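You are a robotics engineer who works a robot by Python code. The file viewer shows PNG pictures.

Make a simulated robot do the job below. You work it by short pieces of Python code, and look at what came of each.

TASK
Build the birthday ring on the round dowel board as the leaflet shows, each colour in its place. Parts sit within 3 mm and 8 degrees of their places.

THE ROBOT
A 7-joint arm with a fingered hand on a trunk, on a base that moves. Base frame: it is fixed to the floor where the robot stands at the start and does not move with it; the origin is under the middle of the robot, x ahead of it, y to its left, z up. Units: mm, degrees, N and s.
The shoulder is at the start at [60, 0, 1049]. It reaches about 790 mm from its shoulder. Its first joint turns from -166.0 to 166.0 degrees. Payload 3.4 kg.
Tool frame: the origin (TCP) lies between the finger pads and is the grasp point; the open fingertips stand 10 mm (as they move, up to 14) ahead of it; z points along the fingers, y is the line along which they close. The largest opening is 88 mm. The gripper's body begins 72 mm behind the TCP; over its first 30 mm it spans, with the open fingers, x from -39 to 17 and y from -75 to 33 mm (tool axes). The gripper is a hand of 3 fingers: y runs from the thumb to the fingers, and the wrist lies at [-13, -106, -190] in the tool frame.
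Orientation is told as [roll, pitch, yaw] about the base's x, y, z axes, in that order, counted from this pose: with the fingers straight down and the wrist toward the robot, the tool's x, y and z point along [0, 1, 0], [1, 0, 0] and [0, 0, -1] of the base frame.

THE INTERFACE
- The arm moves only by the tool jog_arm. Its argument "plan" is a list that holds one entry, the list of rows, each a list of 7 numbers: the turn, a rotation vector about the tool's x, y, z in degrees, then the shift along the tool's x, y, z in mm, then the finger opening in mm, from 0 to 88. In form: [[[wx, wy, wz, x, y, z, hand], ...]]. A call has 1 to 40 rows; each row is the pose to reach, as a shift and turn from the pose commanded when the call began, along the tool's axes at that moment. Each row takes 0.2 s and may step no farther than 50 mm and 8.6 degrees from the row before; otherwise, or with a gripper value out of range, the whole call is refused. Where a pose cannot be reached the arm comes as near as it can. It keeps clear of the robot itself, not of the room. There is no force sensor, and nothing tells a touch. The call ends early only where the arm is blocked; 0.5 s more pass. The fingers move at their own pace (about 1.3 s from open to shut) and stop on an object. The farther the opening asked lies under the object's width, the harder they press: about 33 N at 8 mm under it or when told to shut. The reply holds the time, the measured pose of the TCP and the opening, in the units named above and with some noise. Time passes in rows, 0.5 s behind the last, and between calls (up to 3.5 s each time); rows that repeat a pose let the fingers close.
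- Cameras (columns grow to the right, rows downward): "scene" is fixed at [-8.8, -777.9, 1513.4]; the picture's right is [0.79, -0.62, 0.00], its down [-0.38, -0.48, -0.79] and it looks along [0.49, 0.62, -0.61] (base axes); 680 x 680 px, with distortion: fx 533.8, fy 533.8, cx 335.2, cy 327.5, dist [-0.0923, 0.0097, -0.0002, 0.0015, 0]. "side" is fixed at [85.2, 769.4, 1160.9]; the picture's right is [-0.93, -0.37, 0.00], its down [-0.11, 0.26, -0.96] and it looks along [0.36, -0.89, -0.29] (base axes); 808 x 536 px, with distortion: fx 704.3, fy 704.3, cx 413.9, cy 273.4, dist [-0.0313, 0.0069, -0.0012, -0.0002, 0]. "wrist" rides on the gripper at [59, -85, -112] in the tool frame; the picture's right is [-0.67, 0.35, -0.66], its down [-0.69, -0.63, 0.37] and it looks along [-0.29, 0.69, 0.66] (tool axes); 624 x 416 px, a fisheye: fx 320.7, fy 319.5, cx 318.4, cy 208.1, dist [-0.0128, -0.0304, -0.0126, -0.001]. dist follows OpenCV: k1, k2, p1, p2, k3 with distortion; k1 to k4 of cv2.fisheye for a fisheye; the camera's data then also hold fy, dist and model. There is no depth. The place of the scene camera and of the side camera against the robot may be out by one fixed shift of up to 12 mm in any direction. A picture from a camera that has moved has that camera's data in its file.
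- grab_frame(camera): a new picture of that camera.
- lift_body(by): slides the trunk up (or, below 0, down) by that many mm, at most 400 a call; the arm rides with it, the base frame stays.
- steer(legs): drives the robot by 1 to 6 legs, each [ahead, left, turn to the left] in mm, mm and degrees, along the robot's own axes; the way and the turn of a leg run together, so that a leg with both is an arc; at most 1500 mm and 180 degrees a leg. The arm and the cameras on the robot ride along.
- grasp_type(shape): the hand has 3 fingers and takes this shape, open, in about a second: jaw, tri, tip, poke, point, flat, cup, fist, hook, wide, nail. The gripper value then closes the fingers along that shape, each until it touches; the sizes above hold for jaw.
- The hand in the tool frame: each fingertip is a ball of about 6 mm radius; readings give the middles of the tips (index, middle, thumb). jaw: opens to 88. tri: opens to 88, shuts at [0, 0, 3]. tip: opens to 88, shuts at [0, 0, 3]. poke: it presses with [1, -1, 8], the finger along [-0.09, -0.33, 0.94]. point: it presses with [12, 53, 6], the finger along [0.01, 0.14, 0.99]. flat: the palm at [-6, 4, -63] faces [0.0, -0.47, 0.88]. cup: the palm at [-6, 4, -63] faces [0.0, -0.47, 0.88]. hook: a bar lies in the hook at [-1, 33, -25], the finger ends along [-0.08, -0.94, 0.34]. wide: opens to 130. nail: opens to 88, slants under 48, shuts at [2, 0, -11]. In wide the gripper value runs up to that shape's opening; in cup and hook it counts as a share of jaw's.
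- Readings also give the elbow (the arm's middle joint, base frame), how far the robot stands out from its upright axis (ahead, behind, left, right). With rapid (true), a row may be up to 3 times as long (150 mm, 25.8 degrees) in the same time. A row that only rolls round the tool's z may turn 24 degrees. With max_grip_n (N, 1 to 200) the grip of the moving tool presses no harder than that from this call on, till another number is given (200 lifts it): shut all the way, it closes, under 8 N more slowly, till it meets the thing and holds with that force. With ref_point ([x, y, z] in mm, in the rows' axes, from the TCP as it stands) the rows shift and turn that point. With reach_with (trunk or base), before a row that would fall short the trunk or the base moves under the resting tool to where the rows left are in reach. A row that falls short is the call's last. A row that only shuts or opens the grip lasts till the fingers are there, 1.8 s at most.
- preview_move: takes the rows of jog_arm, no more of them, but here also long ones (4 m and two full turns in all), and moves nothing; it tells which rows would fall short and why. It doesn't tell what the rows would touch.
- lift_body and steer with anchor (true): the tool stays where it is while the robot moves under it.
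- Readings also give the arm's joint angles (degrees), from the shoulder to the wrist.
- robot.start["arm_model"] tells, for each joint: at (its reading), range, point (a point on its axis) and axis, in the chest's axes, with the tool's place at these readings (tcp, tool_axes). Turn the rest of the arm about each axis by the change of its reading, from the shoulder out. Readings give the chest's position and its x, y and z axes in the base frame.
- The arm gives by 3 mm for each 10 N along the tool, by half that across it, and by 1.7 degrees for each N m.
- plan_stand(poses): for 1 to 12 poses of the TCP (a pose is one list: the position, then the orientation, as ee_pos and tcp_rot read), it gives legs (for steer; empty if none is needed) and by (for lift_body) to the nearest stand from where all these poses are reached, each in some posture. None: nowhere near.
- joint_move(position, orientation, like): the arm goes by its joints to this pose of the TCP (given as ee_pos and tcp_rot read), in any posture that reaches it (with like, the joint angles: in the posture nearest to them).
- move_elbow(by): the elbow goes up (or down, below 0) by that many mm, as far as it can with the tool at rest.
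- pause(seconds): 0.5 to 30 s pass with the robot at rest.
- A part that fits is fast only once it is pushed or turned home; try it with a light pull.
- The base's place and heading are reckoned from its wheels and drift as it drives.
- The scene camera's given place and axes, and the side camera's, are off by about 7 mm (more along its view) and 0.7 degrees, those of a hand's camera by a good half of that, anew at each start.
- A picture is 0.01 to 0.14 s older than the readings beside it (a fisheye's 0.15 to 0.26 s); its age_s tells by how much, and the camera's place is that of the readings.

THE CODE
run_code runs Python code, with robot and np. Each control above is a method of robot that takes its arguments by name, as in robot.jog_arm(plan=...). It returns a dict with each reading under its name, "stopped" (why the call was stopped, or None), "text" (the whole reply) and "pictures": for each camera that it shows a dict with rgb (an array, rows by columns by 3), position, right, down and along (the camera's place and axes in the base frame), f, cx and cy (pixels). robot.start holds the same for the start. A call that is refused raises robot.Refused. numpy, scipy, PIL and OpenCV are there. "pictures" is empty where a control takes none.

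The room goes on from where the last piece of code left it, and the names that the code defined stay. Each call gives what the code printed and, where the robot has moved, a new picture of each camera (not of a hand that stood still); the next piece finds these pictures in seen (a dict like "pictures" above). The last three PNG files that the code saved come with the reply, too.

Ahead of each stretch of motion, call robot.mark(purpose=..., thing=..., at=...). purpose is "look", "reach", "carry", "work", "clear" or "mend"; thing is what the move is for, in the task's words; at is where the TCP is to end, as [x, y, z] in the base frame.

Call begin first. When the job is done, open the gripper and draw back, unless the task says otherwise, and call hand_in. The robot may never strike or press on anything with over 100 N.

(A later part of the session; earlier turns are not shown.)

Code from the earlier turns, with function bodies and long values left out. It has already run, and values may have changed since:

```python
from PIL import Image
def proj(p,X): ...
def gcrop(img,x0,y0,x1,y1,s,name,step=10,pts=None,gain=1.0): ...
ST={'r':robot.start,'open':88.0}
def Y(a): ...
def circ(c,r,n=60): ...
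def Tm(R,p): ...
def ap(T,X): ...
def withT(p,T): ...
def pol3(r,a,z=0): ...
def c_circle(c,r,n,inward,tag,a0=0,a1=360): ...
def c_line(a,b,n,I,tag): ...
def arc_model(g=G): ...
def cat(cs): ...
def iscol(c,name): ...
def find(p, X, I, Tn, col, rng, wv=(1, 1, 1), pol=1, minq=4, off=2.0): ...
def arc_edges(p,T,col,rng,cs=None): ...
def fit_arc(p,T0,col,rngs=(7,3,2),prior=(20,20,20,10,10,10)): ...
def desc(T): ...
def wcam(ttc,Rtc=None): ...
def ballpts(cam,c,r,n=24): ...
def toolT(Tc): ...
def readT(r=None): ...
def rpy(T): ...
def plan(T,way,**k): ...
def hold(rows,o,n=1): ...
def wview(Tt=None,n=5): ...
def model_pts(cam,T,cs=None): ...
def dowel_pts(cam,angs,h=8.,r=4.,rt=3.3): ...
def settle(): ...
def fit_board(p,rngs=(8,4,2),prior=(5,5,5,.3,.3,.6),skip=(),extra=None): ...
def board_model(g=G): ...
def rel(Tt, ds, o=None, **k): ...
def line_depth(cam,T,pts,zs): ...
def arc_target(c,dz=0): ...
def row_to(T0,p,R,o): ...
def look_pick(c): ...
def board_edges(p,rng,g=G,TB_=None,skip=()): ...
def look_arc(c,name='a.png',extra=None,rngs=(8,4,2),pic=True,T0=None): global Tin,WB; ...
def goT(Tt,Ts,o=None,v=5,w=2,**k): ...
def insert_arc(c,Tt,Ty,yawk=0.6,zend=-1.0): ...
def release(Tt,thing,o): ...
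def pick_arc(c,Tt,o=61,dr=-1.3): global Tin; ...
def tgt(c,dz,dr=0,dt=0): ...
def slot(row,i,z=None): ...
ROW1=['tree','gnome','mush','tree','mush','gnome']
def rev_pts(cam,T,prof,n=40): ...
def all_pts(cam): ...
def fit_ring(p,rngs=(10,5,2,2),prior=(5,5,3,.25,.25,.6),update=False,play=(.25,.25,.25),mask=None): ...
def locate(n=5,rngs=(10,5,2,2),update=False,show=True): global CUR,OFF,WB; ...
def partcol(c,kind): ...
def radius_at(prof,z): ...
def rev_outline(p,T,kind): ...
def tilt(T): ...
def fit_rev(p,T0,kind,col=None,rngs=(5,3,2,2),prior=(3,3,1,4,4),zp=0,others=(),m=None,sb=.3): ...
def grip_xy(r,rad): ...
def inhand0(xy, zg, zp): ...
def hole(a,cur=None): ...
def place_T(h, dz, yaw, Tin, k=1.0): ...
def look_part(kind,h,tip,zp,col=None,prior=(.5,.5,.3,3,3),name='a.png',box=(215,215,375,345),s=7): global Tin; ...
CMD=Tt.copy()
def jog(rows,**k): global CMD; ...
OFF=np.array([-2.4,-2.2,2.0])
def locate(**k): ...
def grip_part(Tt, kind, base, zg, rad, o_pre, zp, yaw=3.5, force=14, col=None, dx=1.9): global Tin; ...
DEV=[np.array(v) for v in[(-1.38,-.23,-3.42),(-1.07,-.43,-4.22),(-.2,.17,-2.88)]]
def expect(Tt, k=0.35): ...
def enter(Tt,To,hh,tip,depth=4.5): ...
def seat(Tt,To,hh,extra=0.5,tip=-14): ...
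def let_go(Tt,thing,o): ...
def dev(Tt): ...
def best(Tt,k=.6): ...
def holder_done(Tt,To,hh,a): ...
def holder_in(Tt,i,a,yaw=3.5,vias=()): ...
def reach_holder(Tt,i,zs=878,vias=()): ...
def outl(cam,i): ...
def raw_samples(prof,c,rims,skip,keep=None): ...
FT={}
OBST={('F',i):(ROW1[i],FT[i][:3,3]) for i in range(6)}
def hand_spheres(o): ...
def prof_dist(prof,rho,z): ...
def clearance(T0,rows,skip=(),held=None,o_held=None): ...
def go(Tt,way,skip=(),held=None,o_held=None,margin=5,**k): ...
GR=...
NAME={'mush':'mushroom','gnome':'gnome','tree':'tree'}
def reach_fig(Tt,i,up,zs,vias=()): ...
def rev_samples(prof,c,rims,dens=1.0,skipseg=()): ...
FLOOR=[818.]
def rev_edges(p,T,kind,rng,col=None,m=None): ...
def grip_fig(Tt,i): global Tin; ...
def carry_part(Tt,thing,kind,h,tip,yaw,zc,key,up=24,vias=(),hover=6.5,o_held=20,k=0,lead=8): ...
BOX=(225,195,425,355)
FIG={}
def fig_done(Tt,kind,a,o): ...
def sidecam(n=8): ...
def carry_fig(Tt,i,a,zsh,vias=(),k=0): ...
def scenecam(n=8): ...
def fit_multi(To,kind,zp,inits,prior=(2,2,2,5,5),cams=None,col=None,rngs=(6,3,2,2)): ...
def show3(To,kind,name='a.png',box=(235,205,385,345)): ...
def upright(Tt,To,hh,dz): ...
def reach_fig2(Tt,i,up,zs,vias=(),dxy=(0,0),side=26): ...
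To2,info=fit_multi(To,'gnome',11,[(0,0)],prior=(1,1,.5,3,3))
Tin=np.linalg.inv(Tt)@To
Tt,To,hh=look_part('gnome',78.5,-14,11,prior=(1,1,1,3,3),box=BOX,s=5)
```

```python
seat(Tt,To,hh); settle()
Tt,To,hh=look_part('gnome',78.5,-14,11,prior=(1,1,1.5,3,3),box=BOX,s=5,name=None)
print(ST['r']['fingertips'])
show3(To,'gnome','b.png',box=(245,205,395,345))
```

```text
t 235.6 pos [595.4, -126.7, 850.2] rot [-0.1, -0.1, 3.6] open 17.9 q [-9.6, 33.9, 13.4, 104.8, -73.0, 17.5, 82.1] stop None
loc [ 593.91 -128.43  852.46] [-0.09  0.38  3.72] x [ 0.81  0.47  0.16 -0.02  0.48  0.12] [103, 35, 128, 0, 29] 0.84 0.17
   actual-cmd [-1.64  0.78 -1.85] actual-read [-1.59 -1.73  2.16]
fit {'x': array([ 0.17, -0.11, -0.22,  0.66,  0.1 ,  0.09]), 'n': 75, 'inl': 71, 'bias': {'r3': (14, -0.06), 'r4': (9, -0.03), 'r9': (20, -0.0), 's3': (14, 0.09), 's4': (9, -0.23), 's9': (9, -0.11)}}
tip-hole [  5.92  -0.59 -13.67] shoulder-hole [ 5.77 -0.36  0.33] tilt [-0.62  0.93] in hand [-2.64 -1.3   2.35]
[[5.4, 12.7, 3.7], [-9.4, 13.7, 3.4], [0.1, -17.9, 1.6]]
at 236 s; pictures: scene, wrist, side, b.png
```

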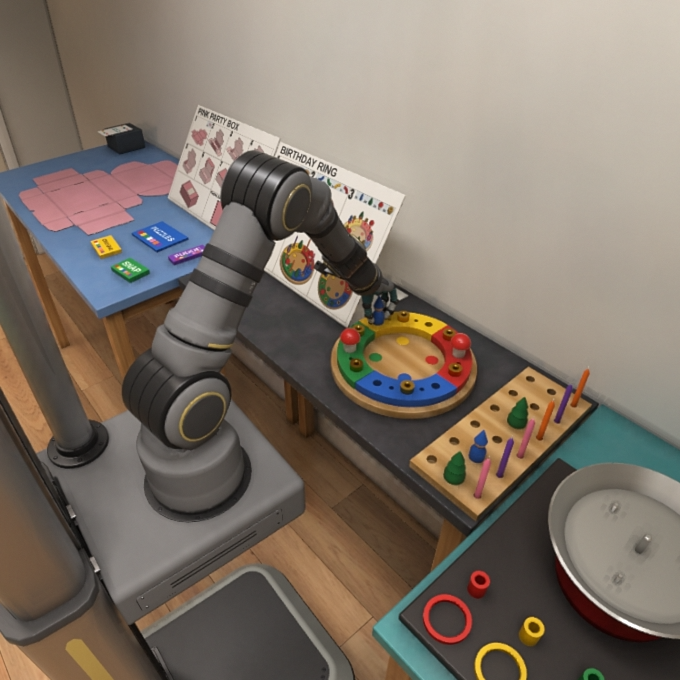

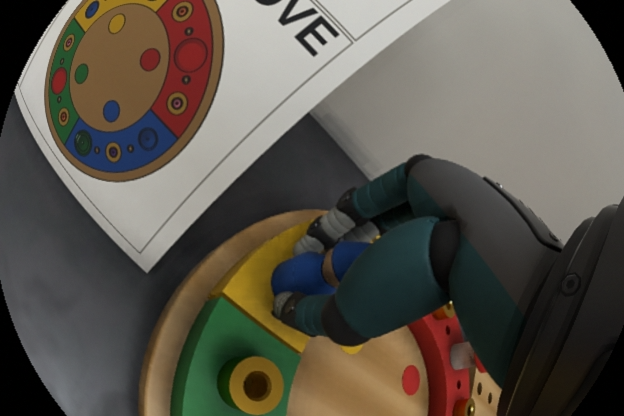

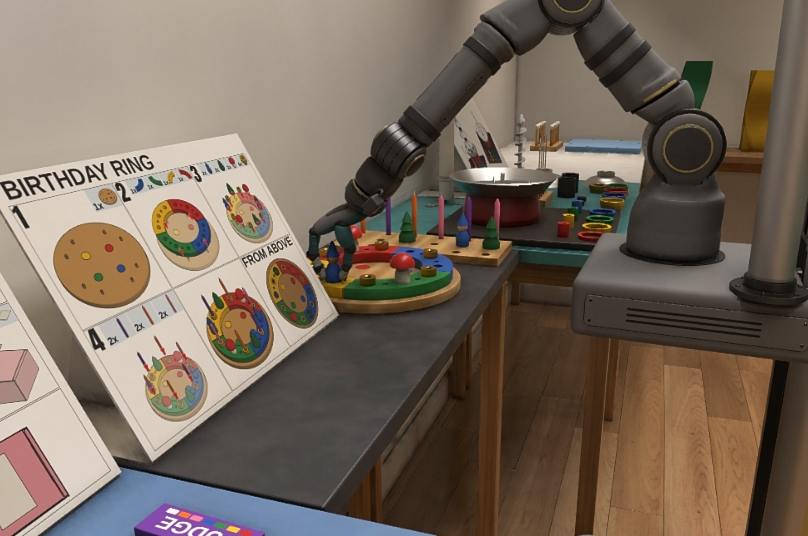

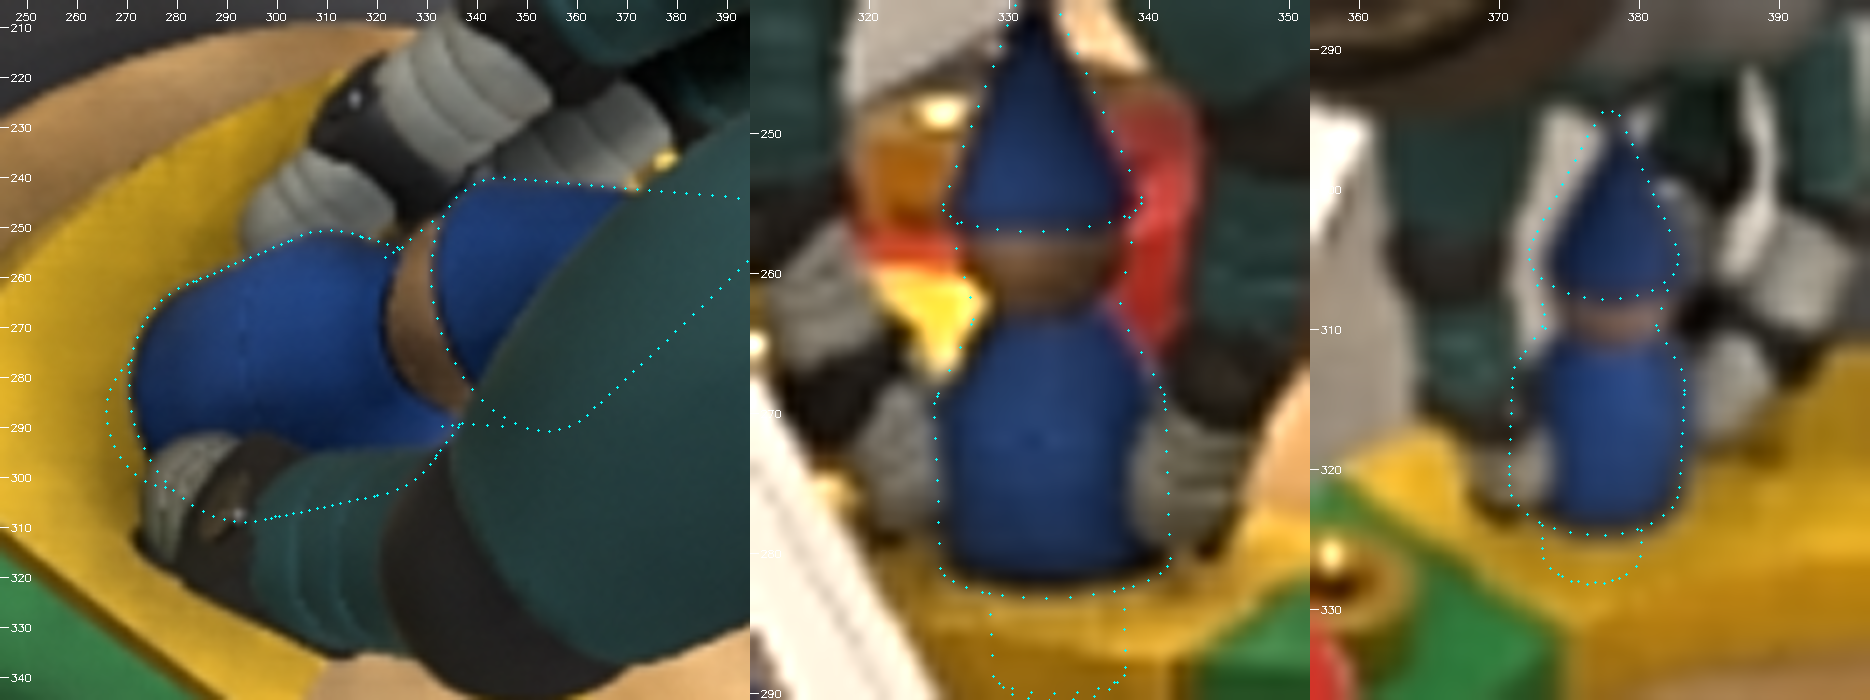

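```python
print(hole(78.5),hole(78.5,CUR),To[:3,3])
print(CUR)
```

```text
[ 592.67 -131.89  838.8 ] [ 587.12 -130.98  838.8 ] [ 592.89 -131.33  839.13]
{'yellow': array([[   0.62,   -0.78,    0.  ,  571.81],
       [   0.78,    0.62,    0.  , -234.85],
       [   0.  ,    0.  ,    1.  ,  838.8 ],
       [   0.  ,    0.  ,    0.  ,    1.  ]]), 'red': array([[   0.76,    0.65,    0.  ,  570.26],
       [  -0.65,    0.76,    0.  , -235.73],
       [   0.  ,    0.  ,    1.  ,  838.8 ],
       [   0.  ,    0.  ,    0.  ,    1.  ]]), 'blue': array([[  -0.65,    0.76,    0.  ,  570.75],
       [  -0.76,   -0.65,    0.  , -235.11],
       [   0.  ,    0.  ,    1.  ,  838.8 ],
       [   0.  ,    0.  ,    0.  ,    1.  ]]), 'green': array([[  -0.74,   -0.67,    0.  ,  570.78],
       [   0.67,   -0.74,    0.  , -235.77],
       [   0.  ,    0.  ,    1.  ,  838.8 ],
       [   0.  ,    0.  ,    0.  ,    1.  ]])}
at 236 s; pictures: none, as the robot has not moved
```

```python
def hole_ok(a):
    h0=hole(a); h1=hole(a,CUR)
    return h1 if np.linalg.norm(h1-h0)<1.3 else h0
def look_part(kind,h,tip,zp,col=None,prior=(.5,.5,.3,3,3),name='a.png',box=(215,215,375,345),s=7):
    global Tin
    Tt=locate()
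    To,info=fit_rev(WB,Tt@Tin,kind,col,zp=zp,prior=prior,rngs=(4,2,2)); Tin=np.linalg.inv(Tt)@To
    hh=hole_ok(h) if np.isscalar(h) else np.array(h)
    if np.isscalar(h): print('hole now-placed',hole(h,CUR)-hole(h))
    print('fit',info); print('tip-hole',ap(To,[0,0,tip])[0]-hh,'shoulder-hole',To[:3,3]-hh,'tilt',tilt(To),'in hand',ap(Tin,[0,0,zp])[0])
    if name: gcrop(WB['rgb'],*box,s,name,gain=1.4,pts=np.vstack([rev_outline(WB,To,kind),proj(WB,circ(hh,8 if np.isscalar(h) else 6.5,40))]))
    return Tt,To,hh
def fig_done(Tt,kind,a,o):
    let_go(Tt,NAME[kind],o); Tt=locate(); hh=hole_ok(a)
    To,info=fit_rev(WB,Tm(np.eye(3),hh),kind,zp=0,prior=(.6,.6,3,1.5,1.5)); print('seated',To[:3,3]-hh,tilt(To),info['n'],info['inl'])
    FIG[a]=To; OBST[('P',a)]=(kind,hh)
    gcrop(WB['rgb'],*BOX,4,'c.png',gain=1.4,pts=rev_outline(WB,Tm(np.eye(3),hh),kind))
    return best(Tt)
Tt=fig_done(Tt,'gnome',78.5,42)
```

```text
t 237.5 pos [595.6, -126.7, 850.2] rot [-0.2, -0.1, 3.6] open 40.0 q [-9.6, 33.9, 13.4, 104.8, -73.1, 17.5, 82.1] stop None
loc [ 591.12 -128.11  853.74] [0.22 0.49 4.78] x [-2.08  0.79  1.54  0.37  0.62  1.17] [89, 35, 136, 0, 31] 0.84 0.17
   actual-cmd [-4.43  1.09 -0.58] actual-read [-4.48 -1.41  3.54]
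seated [-1.16 -0.3  -0.47] [ 0.12 -0.49] 110 99
at 238 s; pictures: scene, wrist, side, c.png
```

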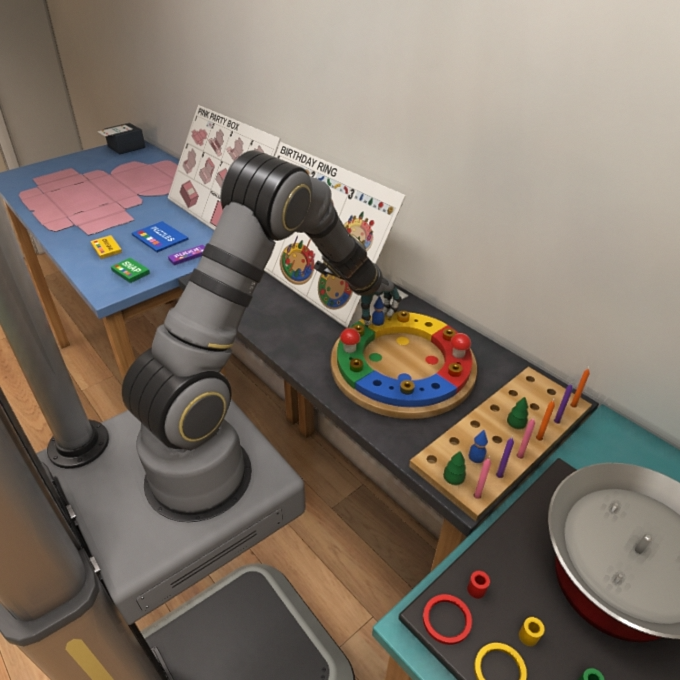

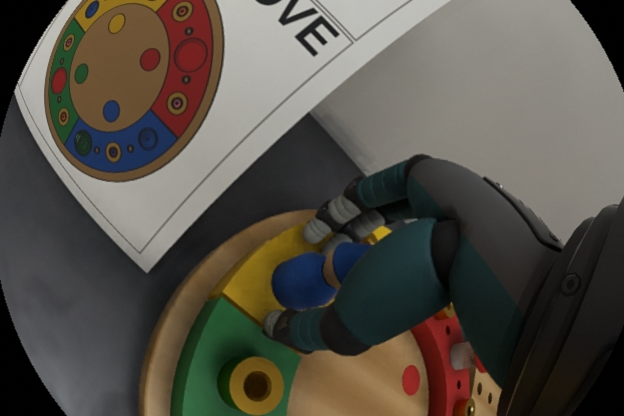

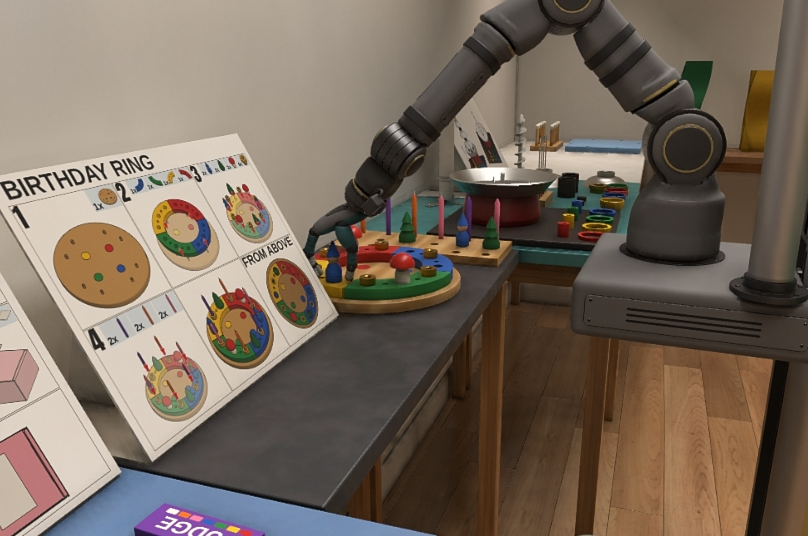

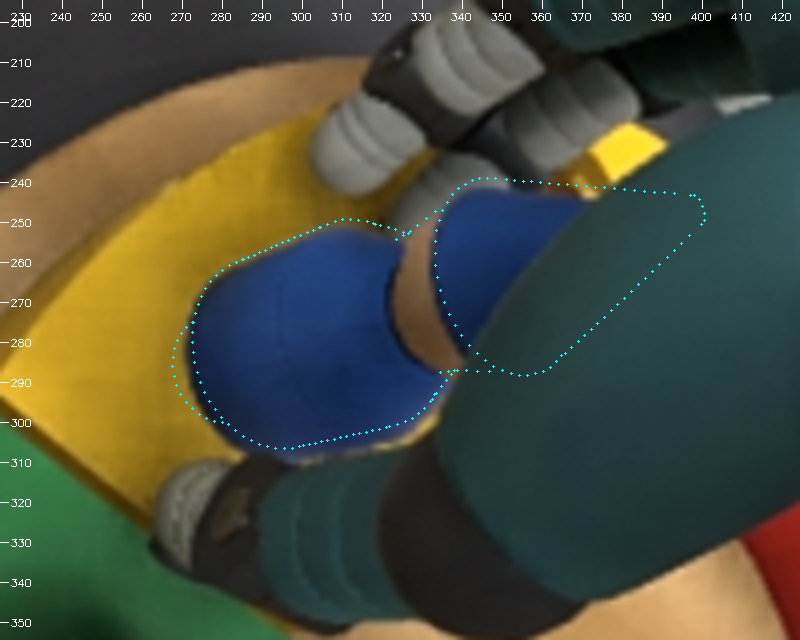

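```python
def tread():
    T=readT(); return Tm(CMD[:3,:3]@np.eye(3),T[:3,3]+OFF)
print(rpy(CMD),CMD[:3,3],OFF,np.mean(DEV[-8:],0))
Tt=Tm(Y(3.65),CMD[:3,3]+np.array([-2.1,.3,-2.6]))
print(Tt[:3,3])
Tt=reach_fig2(Tt,3,30,905,side=16)
```

```text
[-0.02 -0.05  3.6 ] [ 595.55 -129.2   854.31] [-2.4 -2.2  2. ] [-2.18  0.14 -3.66]
[ 593.45 -128.9   851.71]
   clear [(6.6, ('P', 78.5)), (8.2, ('F', 3)), (8.4, ('H', 48.5))] 15
t 241.7 pos [615.4, -469.0, 848.7] rot [-0.1, -0.1, 3.6] open 45.6 q [63.3, 52.1, 49.2, 93.9, -44.6, 19.2, -1.9] stop None
loc [ 615.19 -472.75  850.97] [-0.12 -0.3   3.95] x [ 2.09 -0.75 -1.83 -0.01 -0.2   0.35] [84, 0, 113, 39, 0] 0.86 0.16
   actual-cmd [-0.58  0.85 -2.25] actual-read [-0.31 -2.95  0.17]
{'x': array([ 1.68,  0.61,  0.01,  0.6 , -0.53,  0.  ]), 'n': 163, 'inl': 134, 'bias': {'r3': (32, 0.07), 'r4': (6, 0.45), 'r6': (47, -0.02), 'r8': (24, -0.01), 'r9': (4, -0.22), 's3': (9, 0.98), 's6': (10, 0.19), 's8': (31, -0.16)}}
at 242 s; pictures: scene, wrist, side, a.png
```

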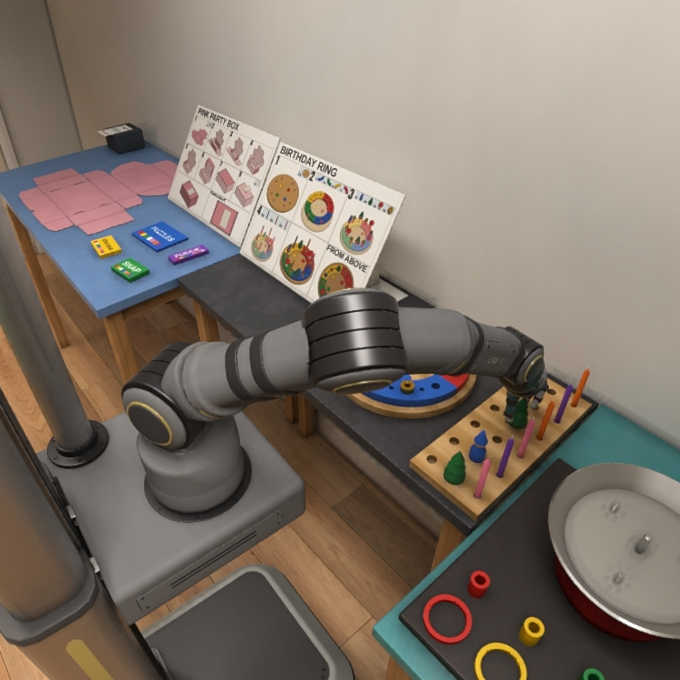

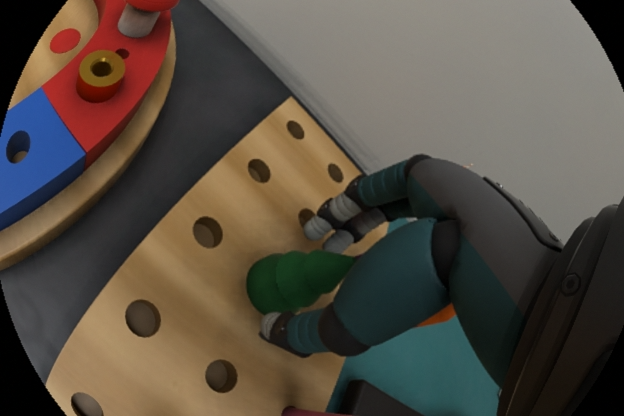

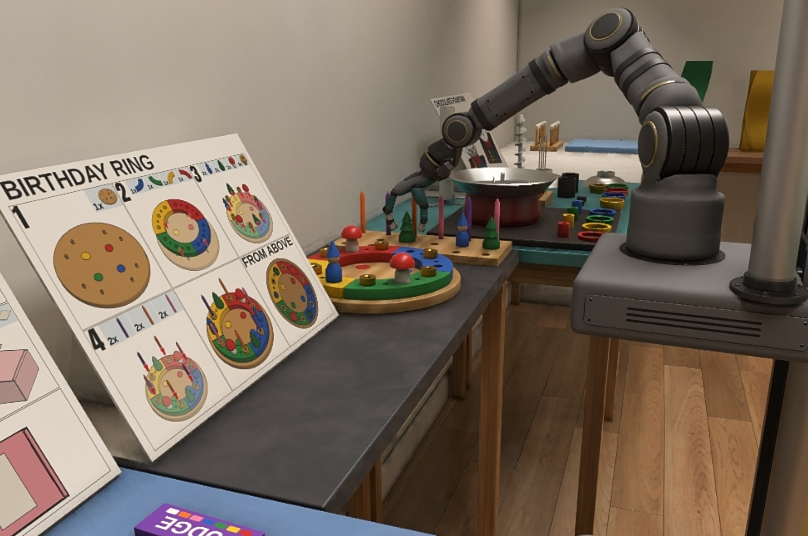

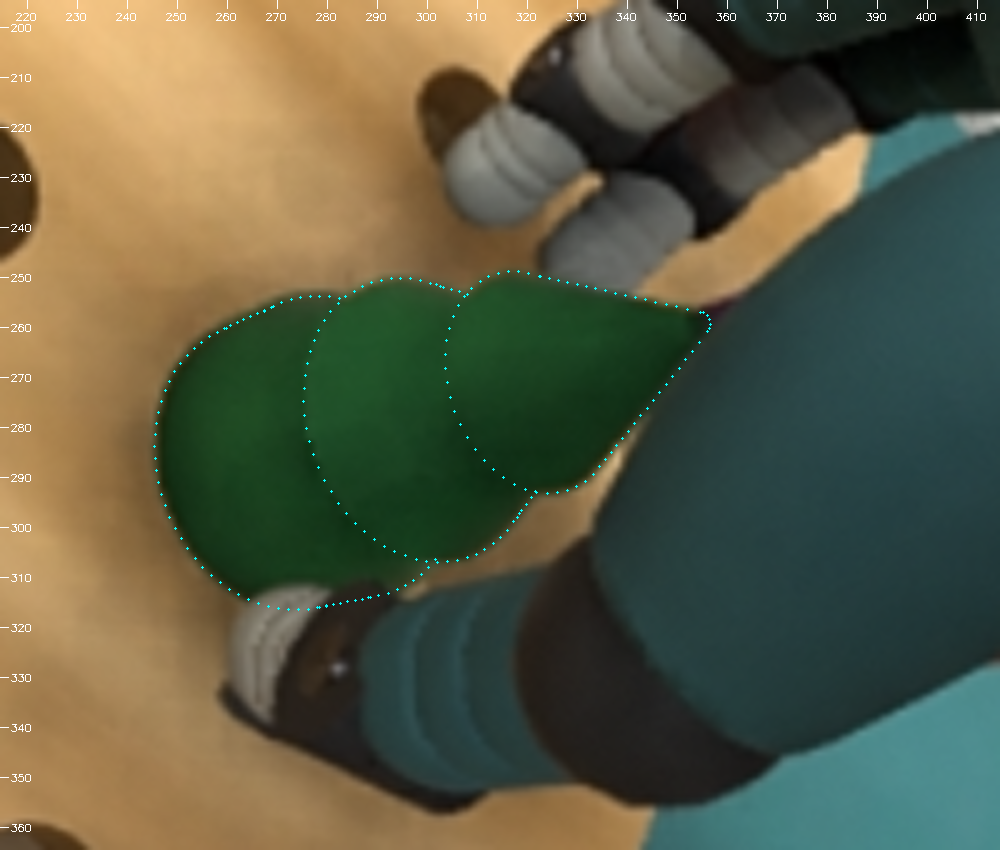

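```python
T,info=fit_rev(WB,FT[3],'tree',prior=(3,3,3,1,1),rngs=(3,2,2)); print(info['x'])
q=sidecam(); c=proj(q,ap(FT[0],[0,0,20]))[0].astype(int)
a=gcrop(q['rgb'],c[0]-20,c[1]-28,c[0]+20,c[1]+22,14,None,gain=1.8,pts=rev_outline(q,FT[0],'tree')[::3])
b=gcrop(q['rgb'],c[0]-20,c[1]-28,c[0]+20,c[1]+22,14,None,gain=1.8)
Image.fromarray(np.hstack([a,b])).save('a.png')
pts=np.vstack([proj(WB,circ(np.r_[slot(r_,i)[:2],818],8,40)) for r_ in (0,1) for i in range(6)])
gcrop(WB['rgb'],50,90,370,416,4,'b.png',gain=1.2,pts=pts)
```

```text
[ 0.14  0.01 -0.13  0.11 -0.07 -0.04]
at 242 s; pictures: a.png, b.png
```

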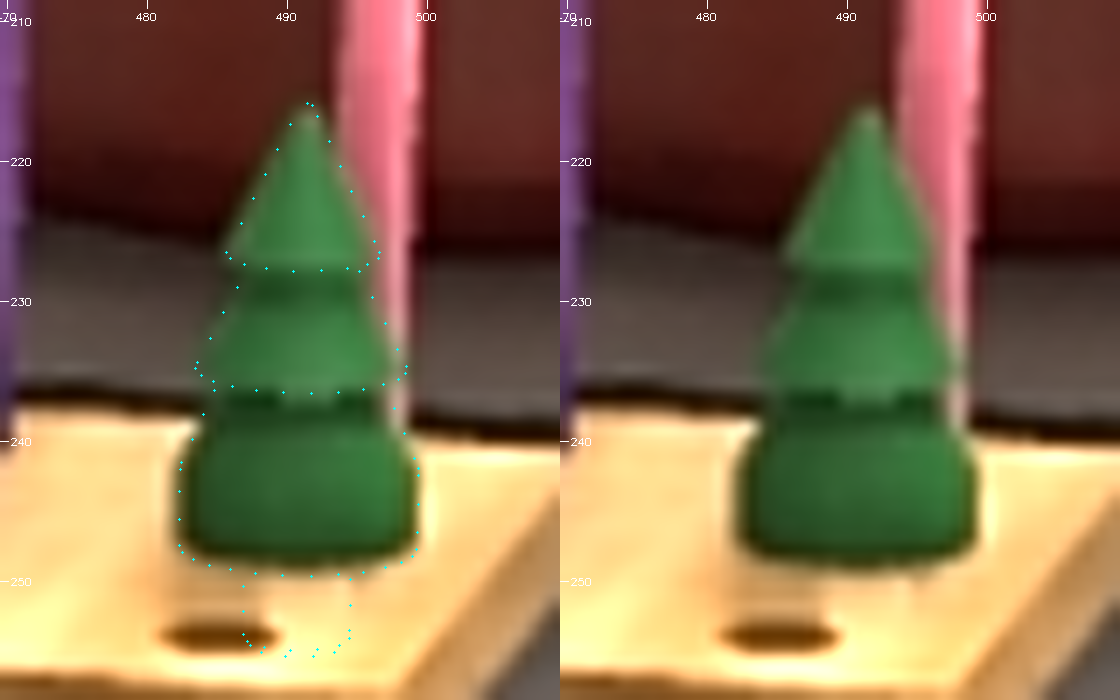

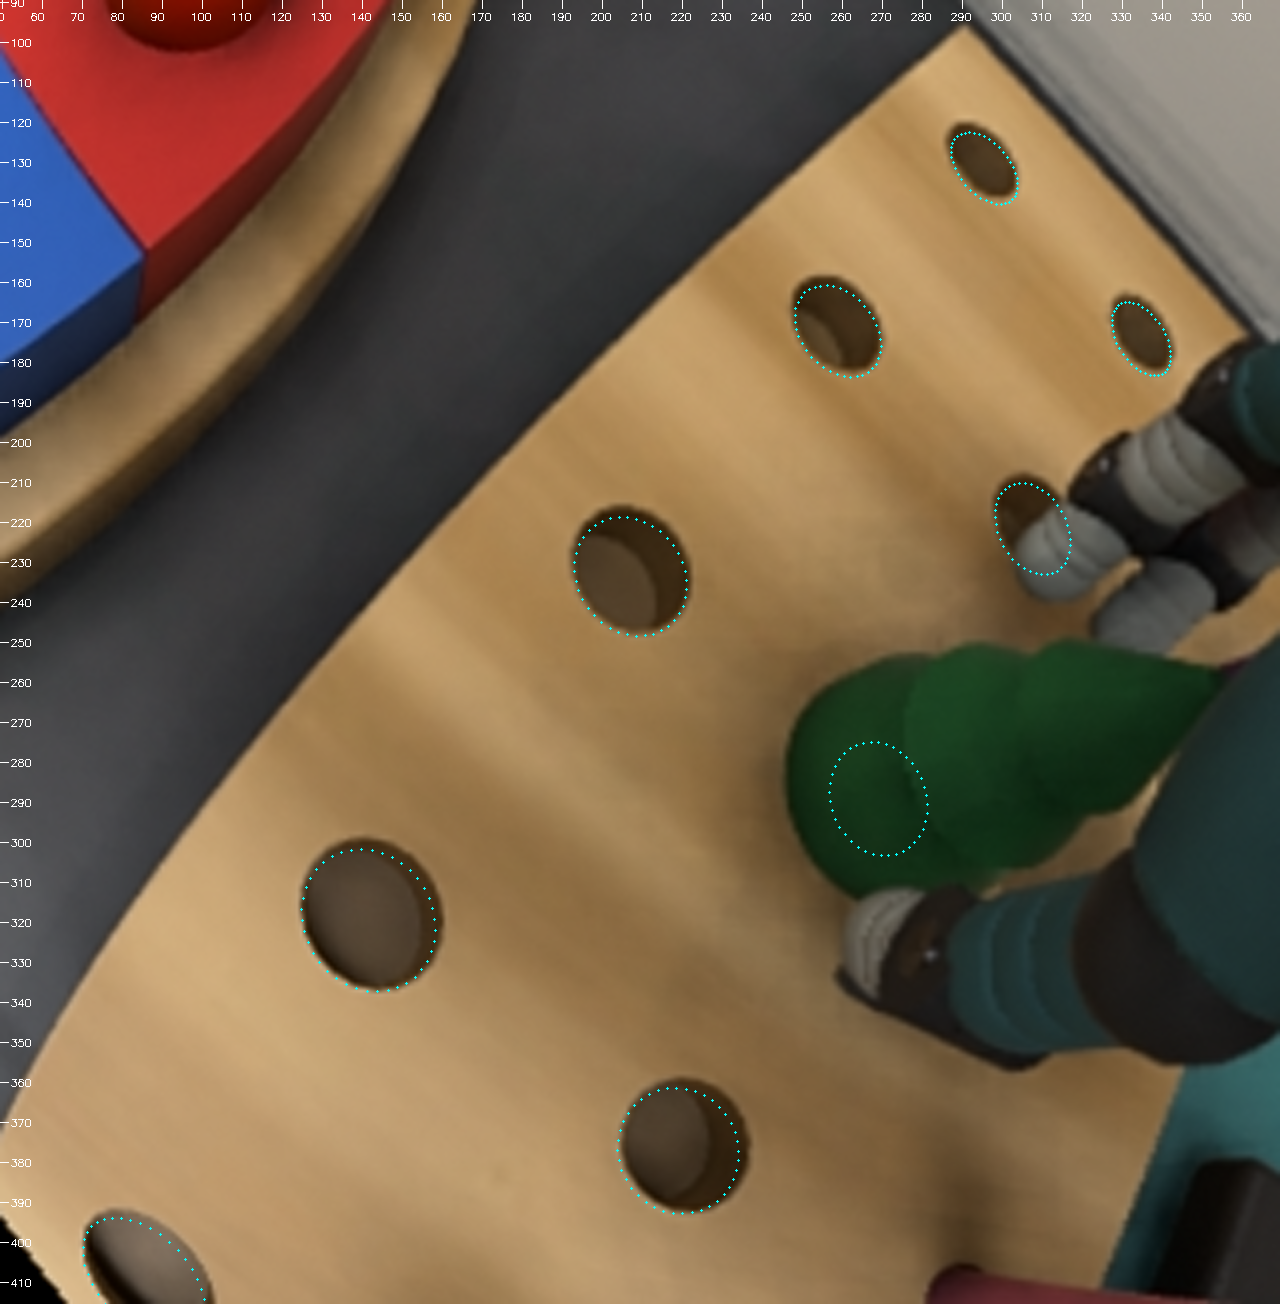

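```python
Tt=grip_fig(Tt,3)
```

```text
clear [(21.9, ('C', 3)), (26.5, ('C', 2)), (28.0, ('C', 4))]
t 244.7 pos [616.1, -468.1, 826.9] rot [0.3, 0.3, 3.1] open 27.1 q [60.8, 53.6, 45.8, 93.6, -45.4, 16.7, -0.4] stop None
loc [ 614.92 -470.58  829.46] [0.23 0.09 3.4 ] x [ 1.22 -0.28  0.56 -0.06 -0.21  0.3 ] [73, 0, 89, 28, 0] 0.85 0.16
   actual-cmd [-1.81  2.3  -4.25] actual-read [-1.18 -2.48  2.56]
grip [[6.2, 17.6, 2.8], [-8.4, 19.8, 3.4], [0.1, -20.3, 1.4]] [-1.1  -0.12] {'x': array([ 0.93, -1.55,  0.2 ,  0.73,  0.55,  0.09]), 'n': 26, 'inl': 11, 'bias': {'r3': (10, -0.61), 'r6': (14, 0.2), 'r8': (2, -0.11)}} in hand [-2.7   0.72  1.25] vs base [-0.07  1.49  0.19] tilt [ 0.66 -0.95]
at 245 s; pictures: scene, wrist, side, a.png
```

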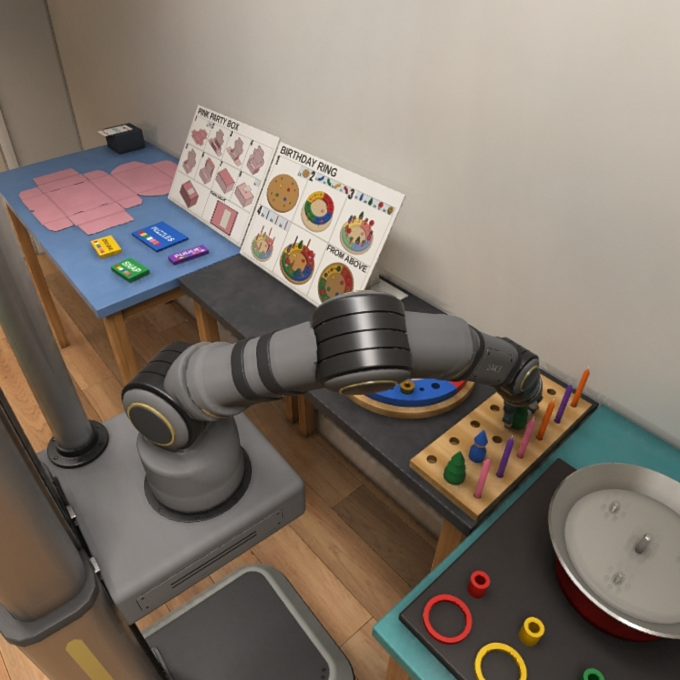

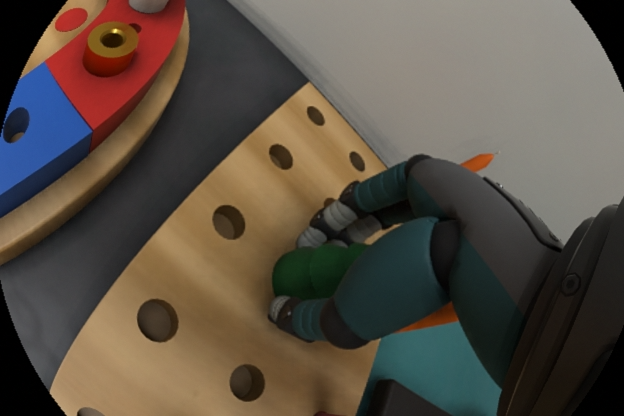

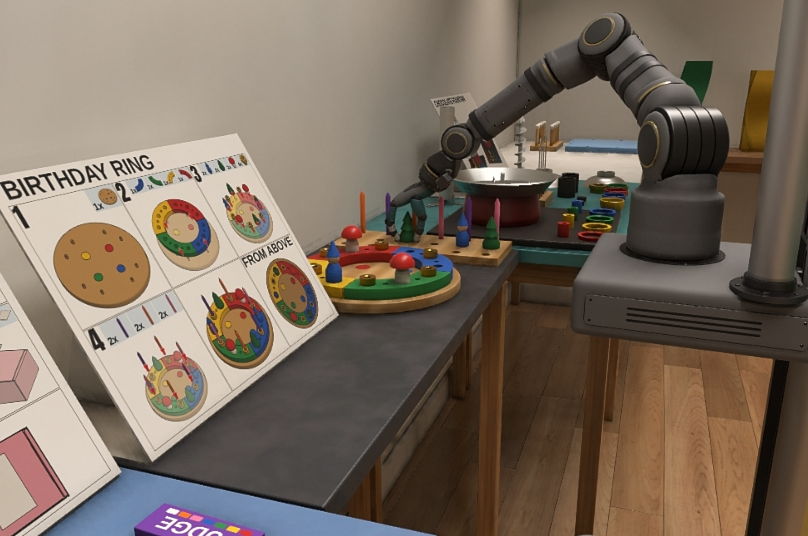

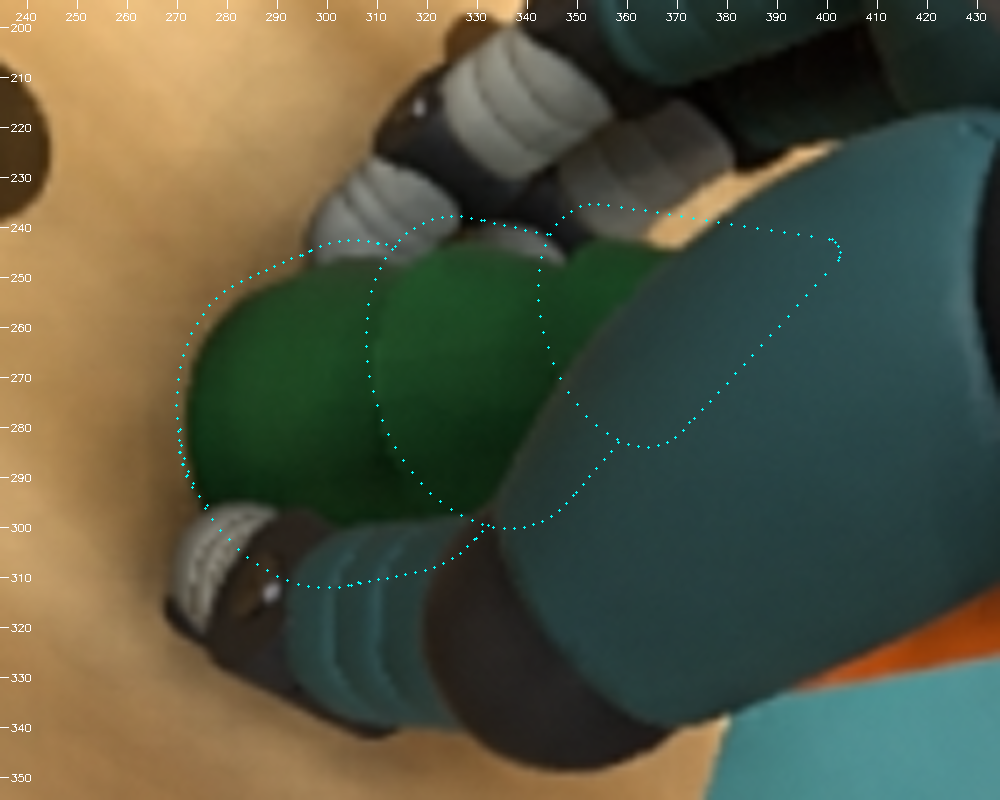

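```python
def refit(T0,kind,zp,prior=(3,3,.5,2,2),col=None,d=1.8,others=()):
    res=[]
    for dx in(-d,0,d):
        for dy in(-d,0,d):
            try:
                T,info=fit_rev(WB,Tm(T0[:3,:3],T0[:3,3]+[dx,dy,0]),kind,col,zp=zp,prior=prior,rngs=(5,3,2,2),**({'others':others} if others else {})); res.append((info['inl'],T,info))
            except Exception as e: pass
    res.sort(key=lambda a:-a[0]); return res[0][1],res[0][2]
To,info=refit(FT[3],'tree',8.5)
Tin=np.linalg.inv(Tt)@To
print(info,'in hand',ap(Tin,[0,0,8.5])[0],'vs base',To[:3,3]-FT[3][:3,3],tilt(To))
show3(To,'tree',box=(255,205,405,345))
```

```text
{'x': array([ 1.14, -0.25, -0.08,  2.34, -1.07,  0.1 ]), 'n': 80, 'inl': 68, 'bias': {'r3': (20, -0.04), 'r4': (3, 0.2), 'r6': (28, -0.05), 'r8': (11, -0.11), 's3': (6, 0.31), 's4': (3, -0.26), 's6': (7, -0.17), 's8': (2, 0.05)}} in hand [-4.23 -0.08  1.51] vs base [-0.51  0.09 -0.07] [-1.26 -2.15]
at 245 s; pictures: a.png
```

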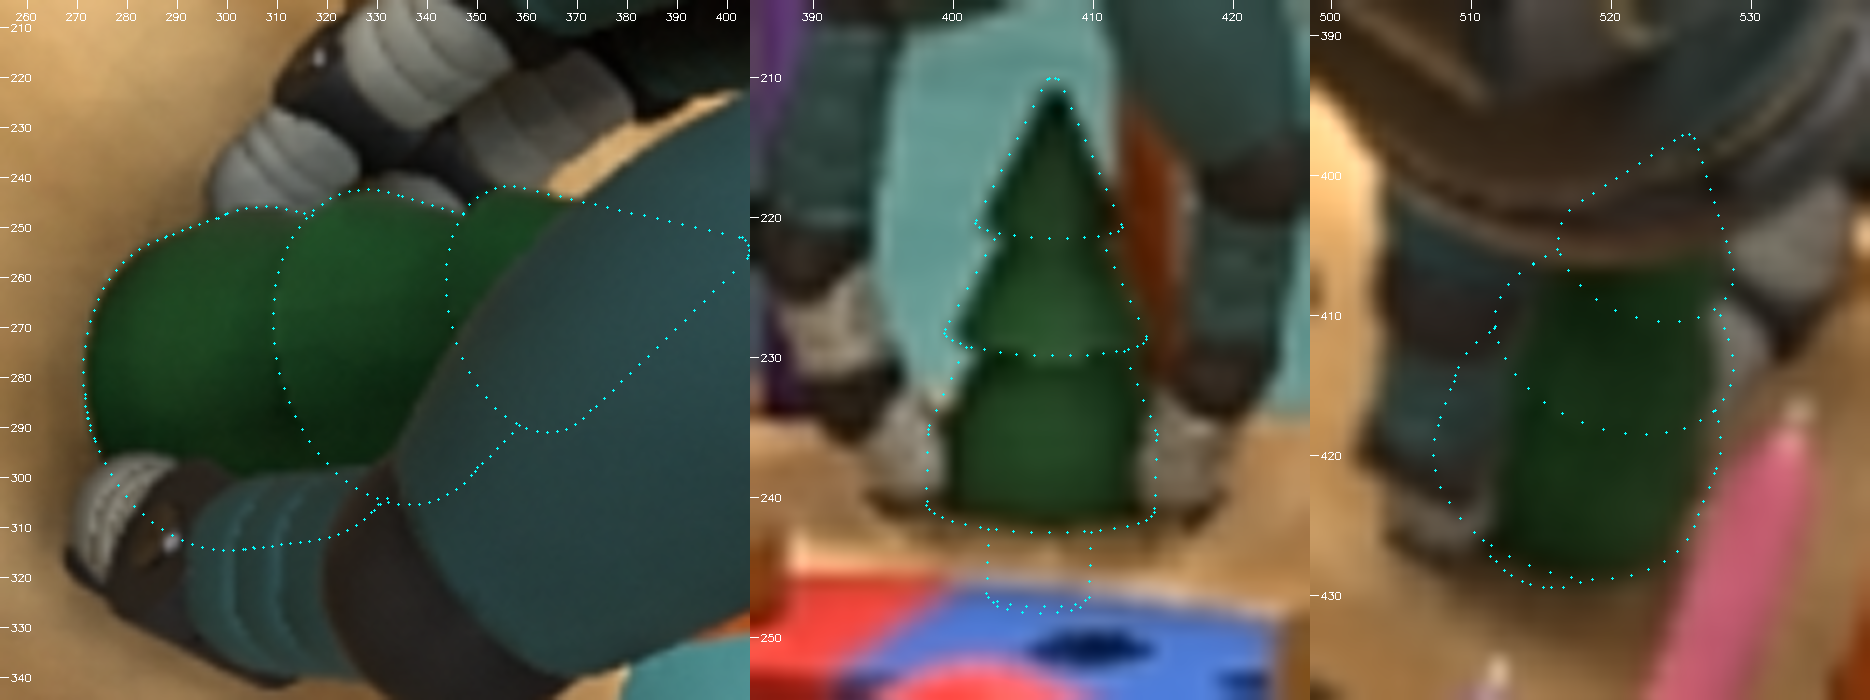

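```python
def carry_fig(Tt,i,a,zsh,vias=(),k=0):
    global Tin
    kind=ROW1[i]; gr=GR[kind]; zt=Tin[2,3]
    carry_part(best(Tt),NAME[kind],kind,hole(a),-14,3.5,zsh+zt,('F',i),o_held=2*gr['rad']-7,vias=[((x,y,z+zt),yw) for x,y,z,yw in vias],k=k)
    FLOOR[0]=838.8
    Tt=locate(); dev(Tt)
    To,info=refit(Tt@Tin,kind,gr['zp'],prior=(2,2,.5,3,3),d=1.5,others=[(sidecam(),.5)]); Tin=np.linalg.inv(Tt)@To; hh=hole_ok(a)
    print('hole now-placed',hole(a,CUR)-hole(a)); print('fit',info); print('tip-hole',ap(To,[0,0,-14])[0]-hh,'shoulder-hole',To[:3,3]-hh,'tilt',tilt(To),'in hand',ap(Tin,[0,0,gr['zp']])[0],ST['r']['fingertips'])
    gcrop(WB['rgb'],*BOX,5,'a.png',gain=1.4,pts=np.vstack([rev_outline(WB,To,kind),proj(WB,circ(hh,8,40))]))
    show3(To,kind,'b.png',box=(245,205,395,345))
    return Tt,To,hh
Tt,To,hh=carry_fig(Tt,3,18.5,876,vias=[(641,-350,909,3.5),(657,-268,909,3.5),(666,-226,882,3.5)])
```

```text
clear [(6.8, ('P', -41.5)), (18.9, ('H', -11.5)), (22.0, ('C', 3))] 14
t 248.5 pos [672.6, -197.5, 866.9] rot [-0.3, 0.0, 3.1] open 26.6 q [9.4, 43.5, 25.4, 87.9, -56.4, 21.9, 49.4] stop None
loc [ 671.32 -199.33  869.14] [-0.12  0.09  3.02] x [ 1.02  0.37  0.14  0.17  0.2  -0.08] [85, 166, 58, 0, 4] 0.95 0.11
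   actual-cmd [-3.23 -0.1  -3.23] actual-read [-1.38 -1.83  2.14]
hole now-placed [ 0.17 -0.4   0.  ]
fit {'x': array([ 0.92, -2.13,  0.49, -0.11,  0.11,  0.02]), 'n': 93, 'inl': 80, 'bias': {'r0': (1, -0.15), 'r1': (5, -0.33), 'r3': (21, 0.02), 'r4': (8, 0.42), 'r6': (28, -0.08), 'r8': (10, 0.08), 's3': (8, -0.13), 's4': (3, -0.11), 's6': (7, -0.07), 's8': (2, 0.16)}}
tip-hole [ 0.07 -1.44  6.85] shoulder-hole [-0.22 -1.85 20.84] tilt [-1.19 -1.69] in hand [-4.83 -0.69  1.02] [[4.6, 17.5, 2.5], [-10.4, 19.9, 2.8], [0.1, -20.3, 1.4]]
at 249 s; pictures: scene, wrist, side, a.png, b.png
```

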